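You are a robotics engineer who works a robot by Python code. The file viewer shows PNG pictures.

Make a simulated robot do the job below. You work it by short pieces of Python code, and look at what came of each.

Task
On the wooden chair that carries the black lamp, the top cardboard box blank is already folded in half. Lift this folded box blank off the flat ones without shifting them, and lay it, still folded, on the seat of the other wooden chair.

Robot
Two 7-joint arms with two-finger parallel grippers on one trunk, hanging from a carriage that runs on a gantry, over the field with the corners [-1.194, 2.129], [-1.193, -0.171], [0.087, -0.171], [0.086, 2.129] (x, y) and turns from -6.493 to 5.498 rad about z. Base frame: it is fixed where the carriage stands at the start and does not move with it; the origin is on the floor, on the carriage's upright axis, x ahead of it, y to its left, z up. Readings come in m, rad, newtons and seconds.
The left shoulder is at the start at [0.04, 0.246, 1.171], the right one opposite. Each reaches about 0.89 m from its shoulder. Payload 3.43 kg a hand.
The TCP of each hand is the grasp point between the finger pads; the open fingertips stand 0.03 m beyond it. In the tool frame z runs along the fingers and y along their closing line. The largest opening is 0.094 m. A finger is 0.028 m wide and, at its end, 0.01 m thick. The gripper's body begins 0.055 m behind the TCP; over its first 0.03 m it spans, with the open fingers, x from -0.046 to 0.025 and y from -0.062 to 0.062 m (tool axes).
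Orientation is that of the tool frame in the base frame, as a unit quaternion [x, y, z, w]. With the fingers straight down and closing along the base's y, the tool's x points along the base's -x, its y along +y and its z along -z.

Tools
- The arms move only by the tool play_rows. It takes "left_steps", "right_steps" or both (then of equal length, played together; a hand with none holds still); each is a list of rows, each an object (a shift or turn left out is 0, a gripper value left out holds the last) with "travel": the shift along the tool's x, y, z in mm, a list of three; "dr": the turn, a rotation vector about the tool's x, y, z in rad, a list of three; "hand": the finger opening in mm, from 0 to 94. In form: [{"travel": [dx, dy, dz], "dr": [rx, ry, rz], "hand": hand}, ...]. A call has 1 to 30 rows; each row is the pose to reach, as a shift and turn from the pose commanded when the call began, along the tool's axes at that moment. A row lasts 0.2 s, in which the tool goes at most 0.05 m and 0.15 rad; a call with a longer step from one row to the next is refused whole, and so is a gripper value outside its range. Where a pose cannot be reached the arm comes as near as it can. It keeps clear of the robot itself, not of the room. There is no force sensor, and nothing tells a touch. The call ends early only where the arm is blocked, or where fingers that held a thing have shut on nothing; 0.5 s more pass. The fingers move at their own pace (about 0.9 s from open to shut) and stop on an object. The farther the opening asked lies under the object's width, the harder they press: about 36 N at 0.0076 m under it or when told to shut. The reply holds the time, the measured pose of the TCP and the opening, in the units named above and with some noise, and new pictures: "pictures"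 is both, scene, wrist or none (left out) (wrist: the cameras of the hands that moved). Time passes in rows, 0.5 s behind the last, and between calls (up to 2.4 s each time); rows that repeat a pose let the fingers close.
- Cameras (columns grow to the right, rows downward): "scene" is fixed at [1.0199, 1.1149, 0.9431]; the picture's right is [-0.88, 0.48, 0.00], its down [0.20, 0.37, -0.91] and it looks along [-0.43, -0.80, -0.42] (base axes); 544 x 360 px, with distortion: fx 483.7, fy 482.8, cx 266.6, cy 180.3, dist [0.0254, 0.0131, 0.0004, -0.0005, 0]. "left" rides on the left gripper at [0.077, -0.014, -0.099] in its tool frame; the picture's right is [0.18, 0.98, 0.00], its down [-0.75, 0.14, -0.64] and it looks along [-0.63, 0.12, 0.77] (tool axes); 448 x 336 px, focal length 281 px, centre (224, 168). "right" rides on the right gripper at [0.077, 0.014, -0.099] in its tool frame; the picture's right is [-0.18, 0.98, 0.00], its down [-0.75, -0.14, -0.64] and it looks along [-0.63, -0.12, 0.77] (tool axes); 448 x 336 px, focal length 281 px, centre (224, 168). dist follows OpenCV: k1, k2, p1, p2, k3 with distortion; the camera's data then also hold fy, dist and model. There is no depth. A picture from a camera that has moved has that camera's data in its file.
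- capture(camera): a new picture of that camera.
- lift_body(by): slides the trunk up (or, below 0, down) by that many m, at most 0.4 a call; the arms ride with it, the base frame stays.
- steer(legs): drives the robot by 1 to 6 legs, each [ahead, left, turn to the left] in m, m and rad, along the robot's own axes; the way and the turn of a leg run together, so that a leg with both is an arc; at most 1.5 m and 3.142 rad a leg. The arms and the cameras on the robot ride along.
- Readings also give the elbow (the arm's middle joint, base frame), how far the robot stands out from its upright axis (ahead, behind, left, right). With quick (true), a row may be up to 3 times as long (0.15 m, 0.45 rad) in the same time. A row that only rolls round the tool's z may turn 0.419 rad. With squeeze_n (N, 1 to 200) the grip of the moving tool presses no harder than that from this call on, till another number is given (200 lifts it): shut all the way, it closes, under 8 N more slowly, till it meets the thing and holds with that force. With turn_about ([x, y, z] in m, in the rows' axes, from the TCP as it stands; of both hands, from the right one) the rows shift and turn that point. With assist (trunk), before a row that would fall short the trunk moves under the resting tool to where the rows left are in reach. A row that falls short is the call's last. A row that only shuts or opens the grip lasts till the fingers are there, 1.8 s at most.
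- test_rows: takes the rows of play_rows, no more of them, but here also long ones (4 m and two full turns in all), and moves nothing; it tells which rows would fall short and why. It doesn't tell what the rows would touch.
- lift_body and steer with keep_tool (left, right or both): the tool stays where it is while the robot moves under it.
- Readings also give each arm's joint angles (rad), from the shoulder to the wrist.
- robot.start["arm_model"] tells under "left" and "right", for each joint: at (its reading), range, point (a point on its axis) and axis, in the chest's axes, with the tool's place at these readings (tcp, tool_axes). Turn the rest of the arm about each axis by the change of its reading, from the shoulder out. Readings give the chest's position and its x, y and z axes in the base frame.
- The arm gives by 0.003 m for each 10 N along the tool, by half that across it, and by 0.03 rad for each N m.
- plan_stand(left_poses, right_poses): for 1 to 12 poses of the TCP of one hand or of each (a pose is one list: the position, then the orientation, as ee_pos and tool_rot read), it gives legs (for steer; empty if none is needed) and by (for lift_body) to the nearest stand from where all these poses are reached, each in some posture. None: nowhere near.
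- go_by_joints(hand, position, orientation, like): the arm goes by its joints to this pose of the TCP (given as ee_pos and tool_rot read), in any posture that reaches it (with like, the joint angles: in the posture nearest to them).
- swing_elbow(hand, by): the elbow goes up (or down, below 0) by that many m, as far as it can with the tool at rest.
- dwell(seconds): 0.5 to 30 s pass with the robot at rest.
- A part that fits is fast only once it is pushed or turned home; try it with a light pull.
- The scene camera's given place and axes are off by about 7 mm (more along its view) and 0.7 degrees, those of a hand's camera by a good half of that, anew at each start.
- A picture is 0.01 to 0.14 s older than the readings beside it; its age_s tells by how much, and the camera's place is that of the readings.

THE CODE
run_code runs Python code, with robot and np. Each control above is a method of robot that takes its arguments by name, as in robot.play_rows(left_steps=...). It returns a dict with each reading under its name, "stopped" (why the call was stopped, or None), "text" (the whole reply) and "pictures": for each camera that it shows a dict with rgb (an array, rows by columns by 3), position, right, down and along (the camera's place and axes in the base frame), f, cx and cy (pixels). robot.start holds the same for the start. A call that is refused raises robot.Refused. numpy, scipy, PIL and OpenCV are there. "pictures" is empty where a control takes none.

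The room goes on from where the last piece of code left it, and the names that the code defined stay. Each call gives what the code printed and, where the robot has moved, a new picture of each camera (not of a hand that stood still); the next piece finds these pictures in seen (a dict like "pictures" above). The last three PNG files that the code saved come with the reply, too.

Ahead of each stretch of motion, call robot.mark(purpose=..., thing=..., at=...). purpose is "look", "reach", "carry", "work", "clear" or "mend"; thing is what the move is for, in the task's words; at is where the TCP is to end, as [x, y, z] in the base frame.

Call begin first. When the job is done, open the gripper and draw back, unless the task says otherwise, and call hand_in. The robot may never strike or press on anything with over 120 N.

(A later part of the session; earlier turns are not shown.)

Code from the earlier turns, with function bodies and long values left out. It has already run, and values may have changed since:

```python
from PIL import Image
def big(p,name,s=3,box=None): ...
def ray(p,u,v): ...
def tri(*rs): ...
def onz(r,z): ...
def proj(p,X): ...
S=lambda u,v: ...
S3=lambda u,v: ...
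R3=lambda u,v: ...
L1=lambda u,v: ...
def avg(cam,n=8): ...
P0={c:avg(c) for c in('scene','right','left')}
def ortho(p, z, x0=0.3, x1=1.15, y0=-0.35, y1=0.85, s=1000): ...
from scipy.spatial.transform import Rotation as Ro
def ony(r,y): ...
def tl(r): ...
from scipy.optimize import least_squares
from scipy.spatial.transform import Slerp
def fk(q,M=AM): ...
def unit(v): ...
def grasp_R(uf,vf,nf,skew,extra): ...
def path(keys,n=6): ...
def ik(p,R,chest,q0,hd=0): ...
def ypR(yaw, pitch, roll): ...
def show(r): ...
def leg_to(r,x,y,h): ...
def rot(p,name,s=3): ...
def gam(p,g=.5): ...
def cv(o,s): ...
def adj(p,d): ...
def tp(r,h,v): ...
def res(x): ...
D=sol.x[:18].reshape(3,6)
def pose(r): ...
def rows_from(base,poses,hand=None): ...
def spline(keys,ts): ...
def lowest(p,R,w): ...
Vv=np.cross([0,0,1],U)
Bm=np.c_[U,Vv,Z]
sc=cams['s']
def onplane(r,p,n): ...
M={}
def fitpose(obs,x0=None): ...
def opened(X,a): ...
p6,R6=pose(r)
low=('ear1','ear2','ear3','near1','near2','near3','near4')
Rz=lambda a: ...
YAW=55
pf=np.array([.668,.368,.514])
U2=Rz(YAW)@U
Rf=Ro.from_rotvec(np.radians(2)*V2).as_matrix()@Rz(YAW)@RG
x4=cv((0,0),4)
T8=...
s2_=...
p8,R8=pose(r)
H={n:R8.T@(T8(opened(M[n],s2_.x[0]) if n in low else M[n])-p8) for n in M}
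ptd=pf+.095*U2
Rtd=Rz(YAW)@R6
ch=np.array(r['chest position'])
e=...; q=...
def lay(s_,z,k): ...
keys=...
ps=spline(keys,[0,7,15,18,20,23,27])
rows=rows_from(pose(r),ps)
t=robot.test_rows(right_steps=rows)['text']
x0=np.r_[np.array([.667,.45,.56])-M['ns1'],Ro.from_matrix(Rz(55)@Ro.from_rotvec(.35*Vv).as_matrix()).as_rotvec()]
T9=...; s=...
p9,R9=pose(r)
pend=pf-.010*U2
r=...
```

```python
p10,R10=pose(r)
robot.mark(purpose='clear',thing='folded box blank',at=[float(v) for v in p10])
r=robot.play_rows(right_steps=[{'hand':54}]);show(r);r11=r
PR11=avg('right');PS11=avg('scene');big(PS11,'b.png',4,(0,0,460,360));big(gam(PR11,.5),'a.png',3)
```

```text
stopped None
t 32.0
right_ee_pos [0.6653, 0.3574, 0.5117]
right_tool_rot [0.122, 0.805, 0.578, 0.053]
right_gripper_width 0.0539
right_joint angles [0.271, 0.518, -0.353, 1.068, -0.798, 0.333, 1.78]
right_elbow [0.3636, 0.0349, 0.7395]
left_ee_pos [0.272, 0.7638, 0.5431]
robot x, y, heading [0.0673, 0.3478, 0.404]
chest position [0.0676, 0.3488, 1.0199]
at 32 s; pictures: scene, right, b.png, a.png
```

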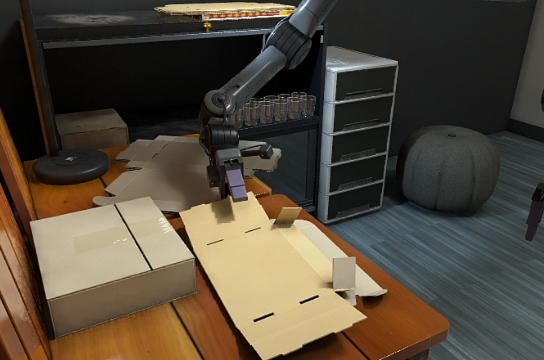

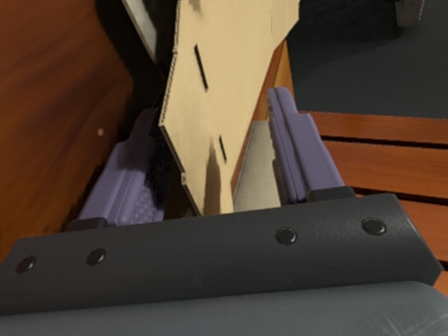

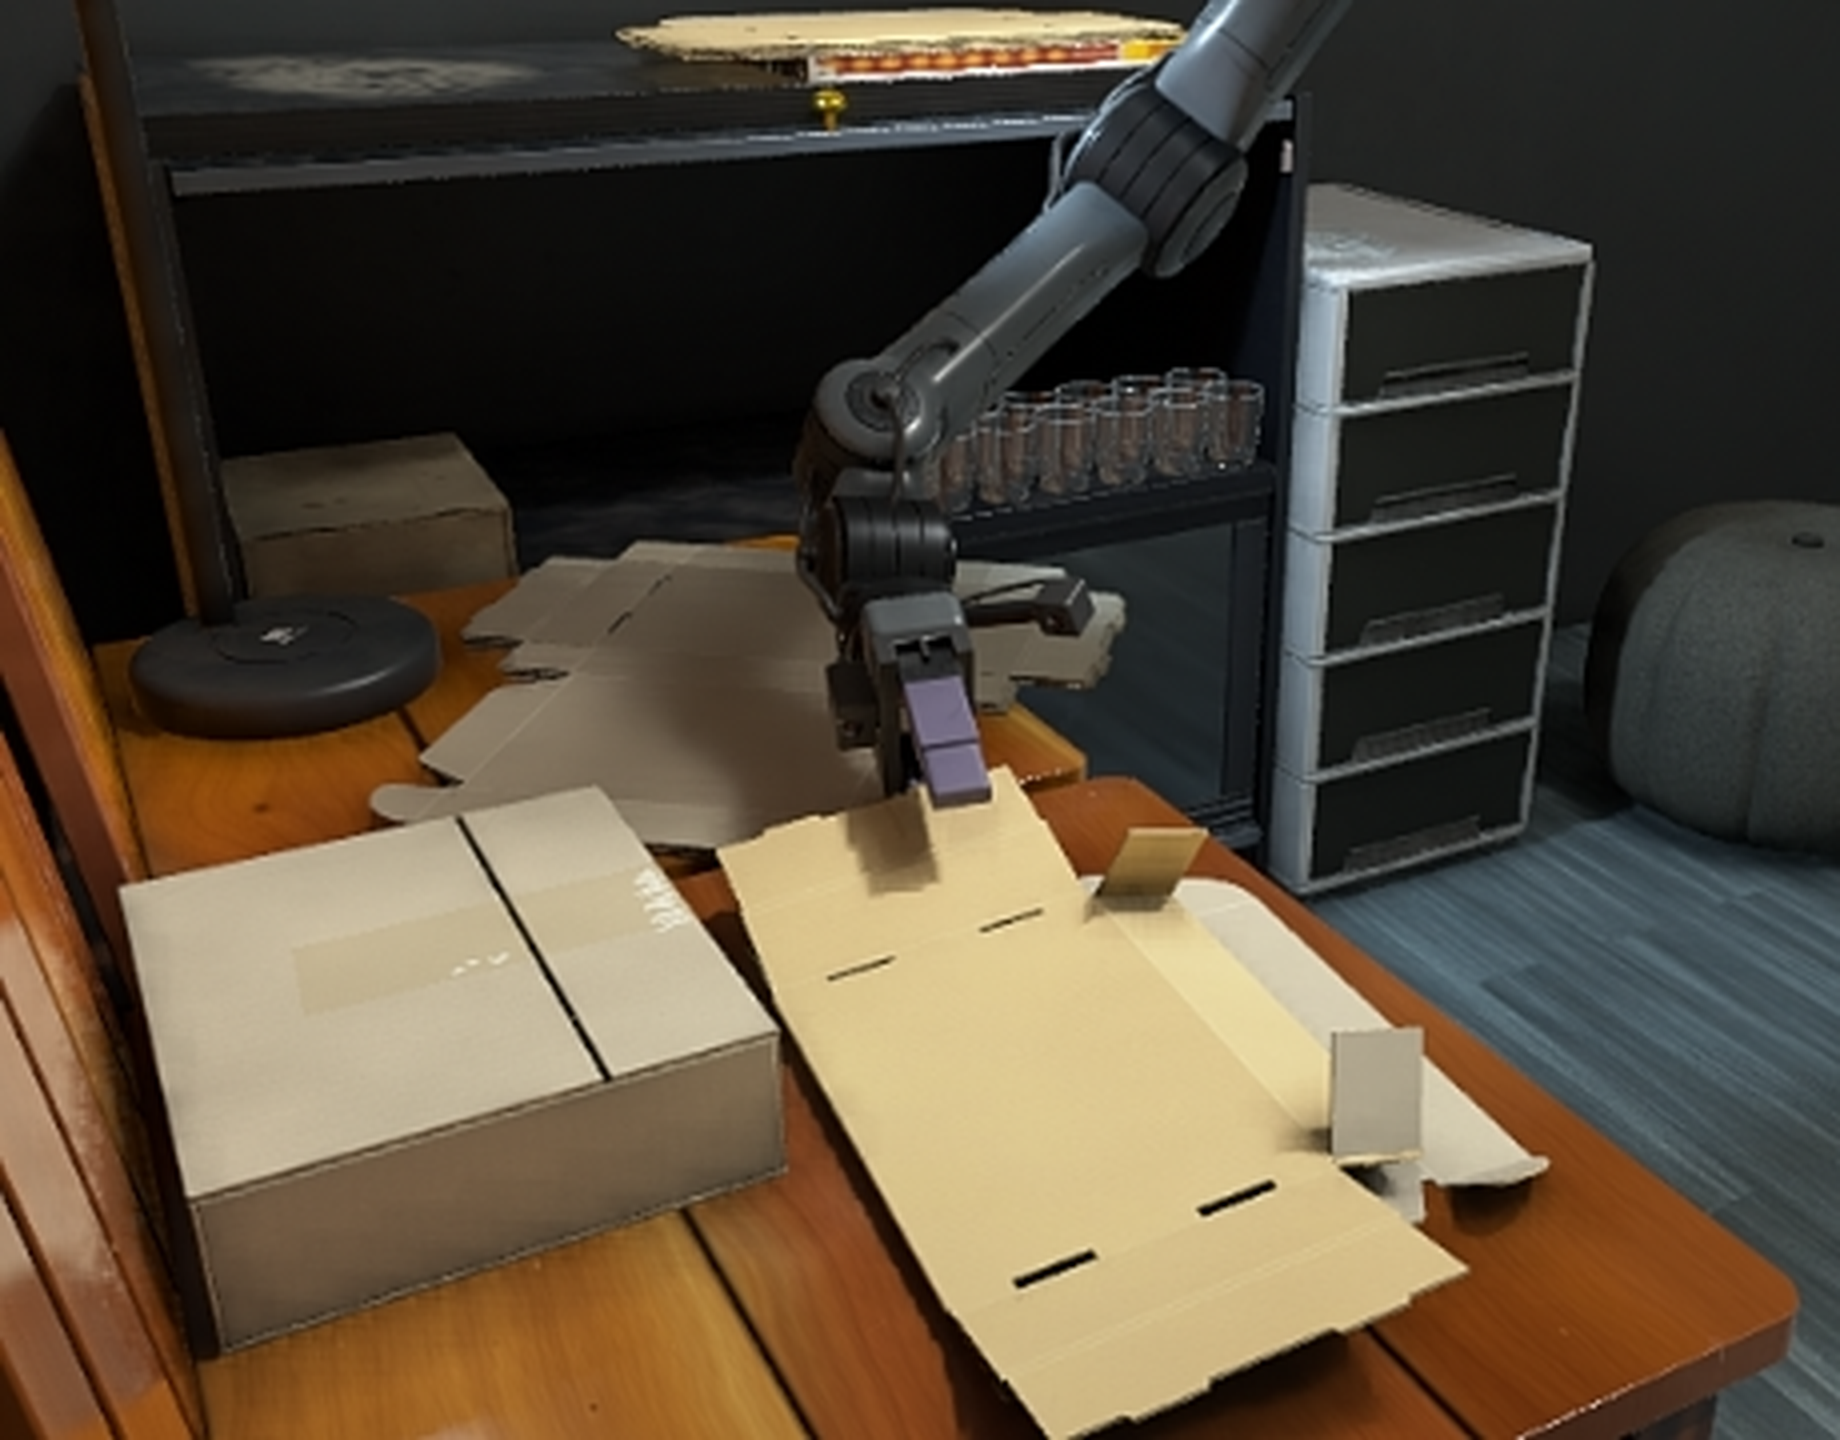

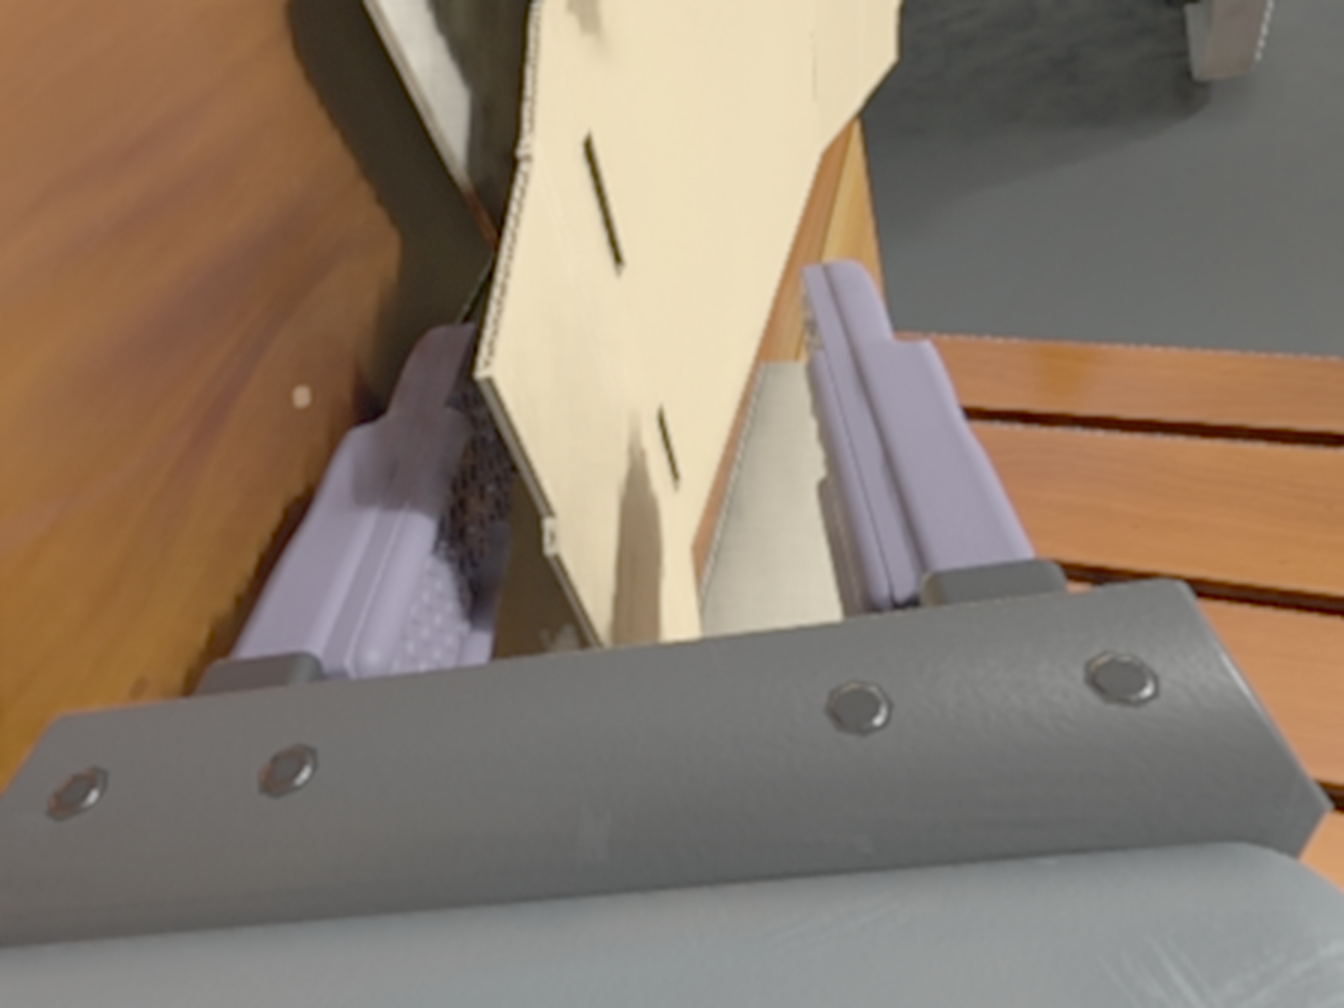

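```python
p11,R11=pose(r)
pb_=p11+R11@[0,.008,-.075];pout=np.array([.61,.255,.65])
ps=spline([(p11,R11),(p11+R11@[0,.004,-.04],R11),(pb_,R11),(pout,Rz(-18)@R11)],[0,3,5,11])
rows=rows_from(pose(r),ps,[54]*7+[94]*4);t=robot.test_rows(right_steps=rows)['text'];print(t)
if 'every row' in t:
    robot.mark(purpose='clear',thing='folded box blank',at=[float(v) for v in pout])
    r=robot.play_rows(right_steps=rows);show(r)
    PS12=avg('scene');big(PS12,'b.png',4,(0,0,460,360))
    big({'rgb':np.vstack([P0['scene']['rgb'][110:230,20:300],PS12['rgb'][110:230,20:300]])},'a.png',5)
    Image.fromarray(ortho(adj(PS12,D[2]),.461)).save('c.png')
```

```text
every row is in reach
stopped None
t 34.7
right_ee_pos [0.6115, 0.2542, 0.6508]
right_tool_rot [0.245, 0.778, 0.56, 0.144]
right_gripper_width 0.0939
right_joint angles [-0.363, 0.637, 0.161, 1.939, -0.625, 0.003, 2.192]
right_elbow [0.2201, -0.0779, 0.7577]
left_ee_pos [0.272, 0.7639, 0.5432]
robot x, y, heading [0.0673, 0.3478, 0.404]
chest position [0.0676, 0.3489, 1.0198]
at 35 s; pictures: scene, right, b.png, a.png, c.png
```

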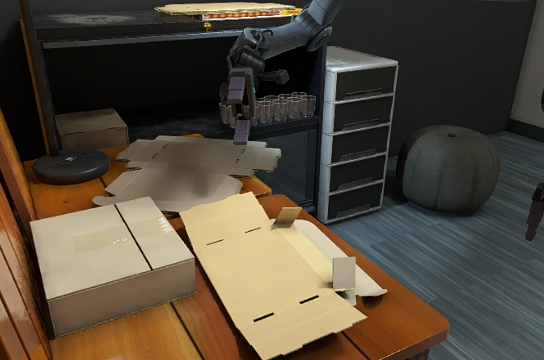

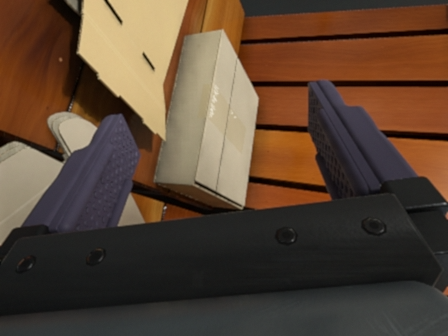

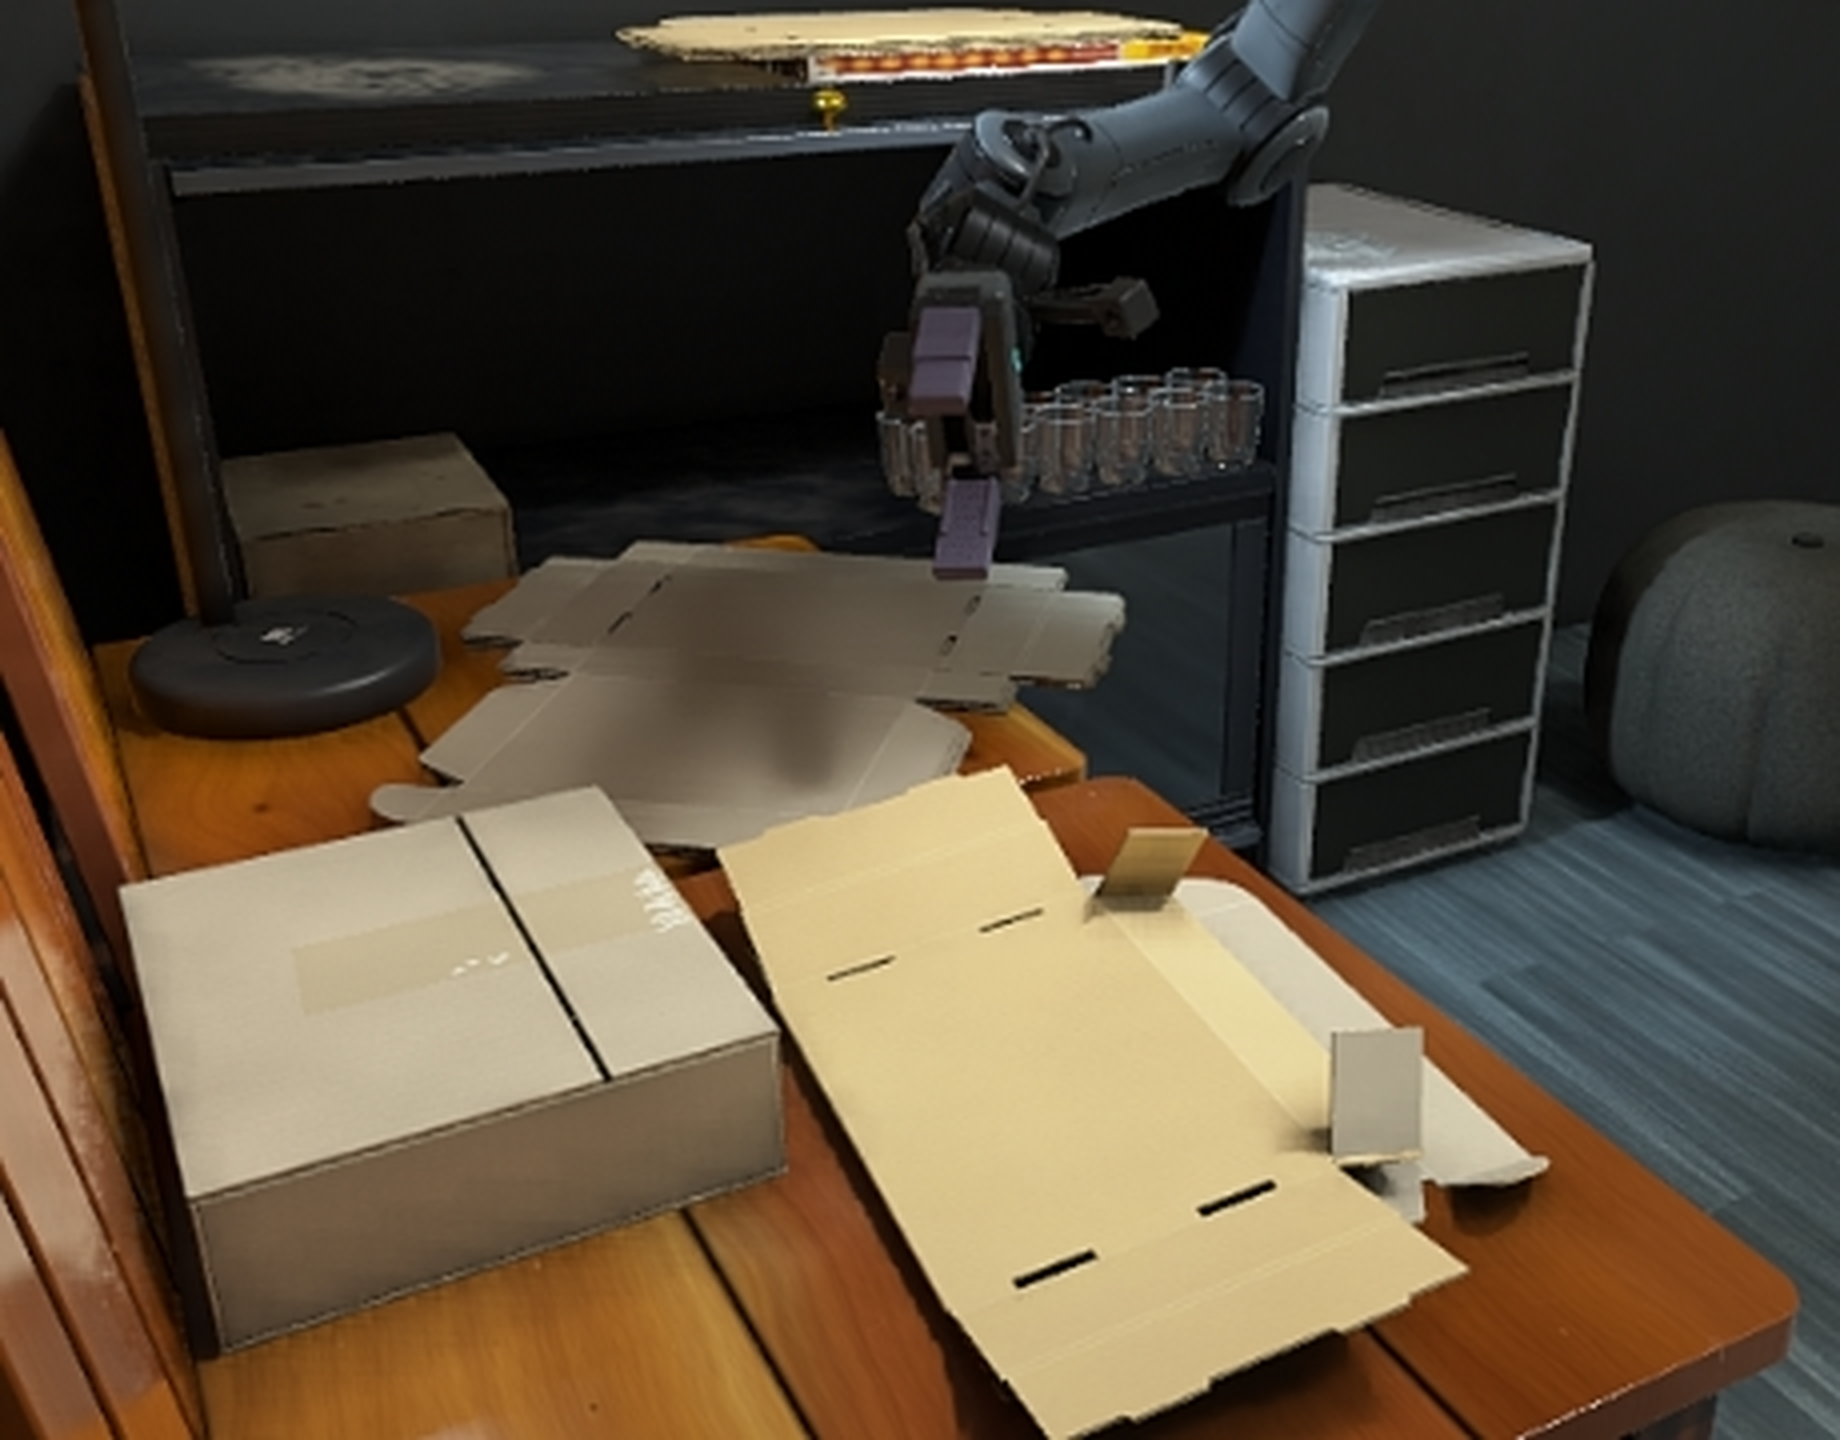

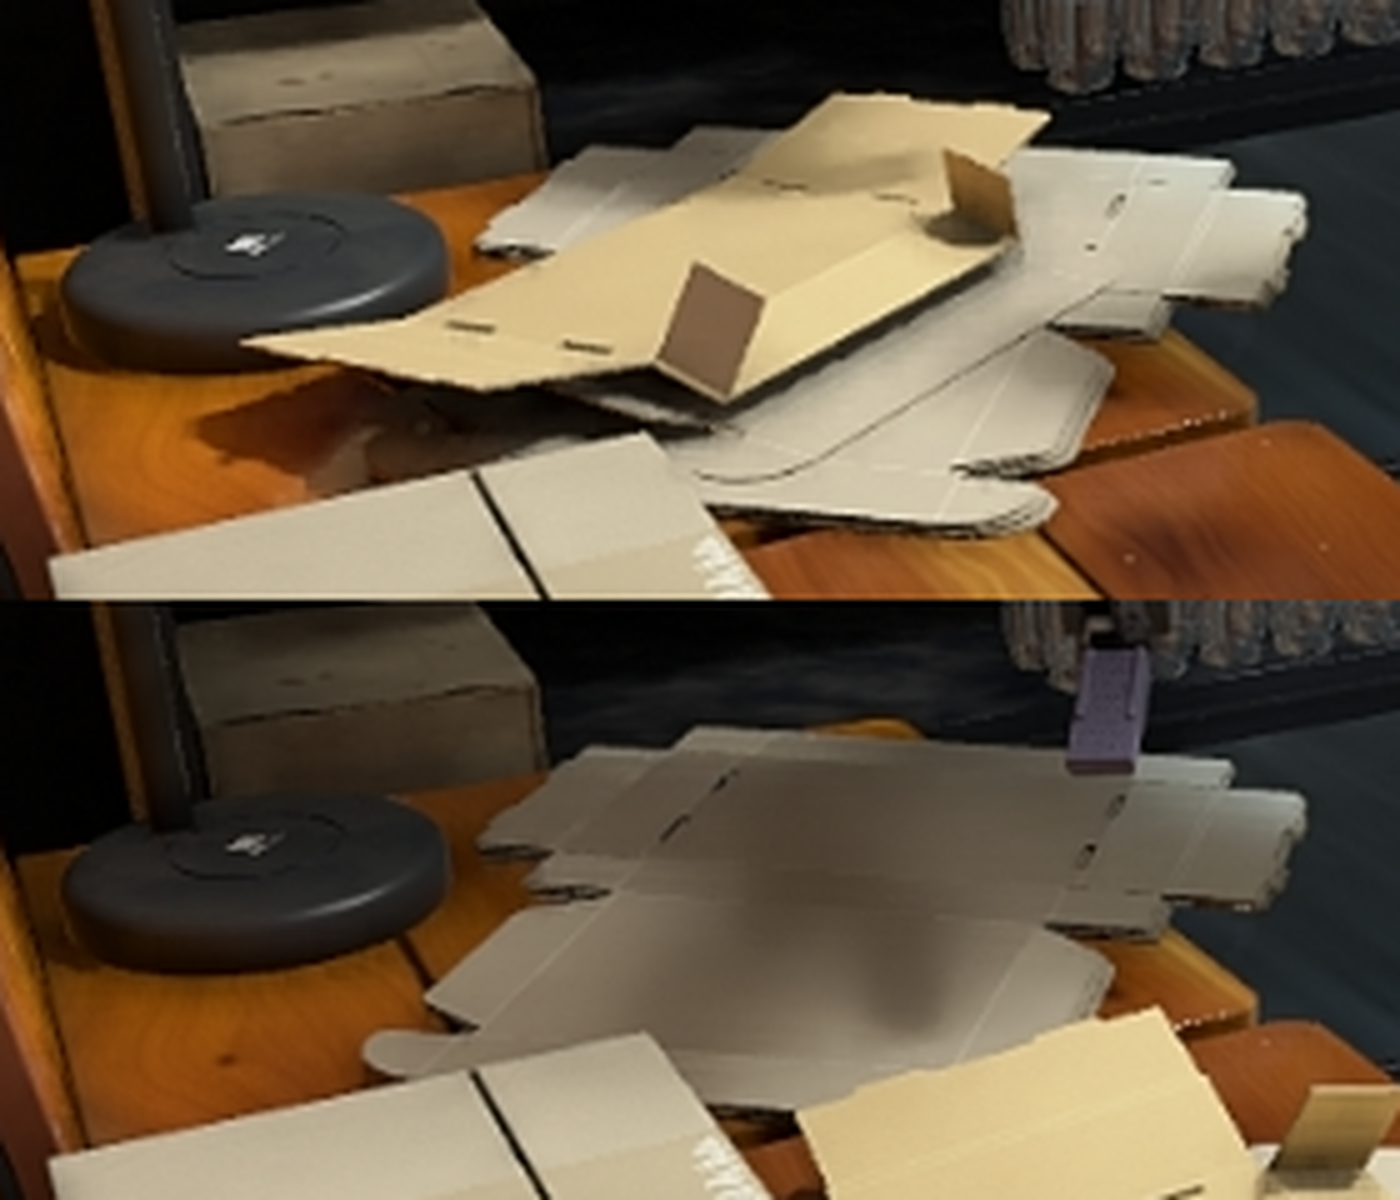

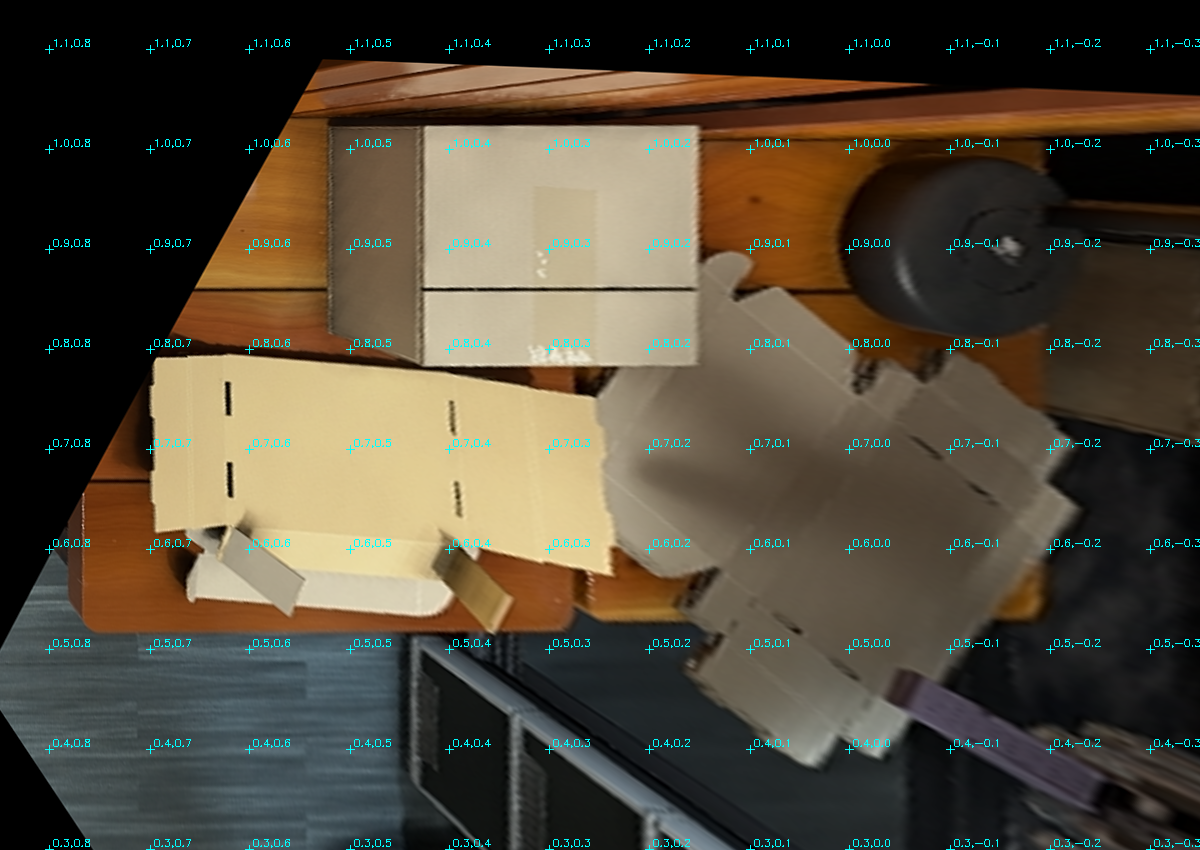

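Request:
hand_in()

```text
Handed in.
```

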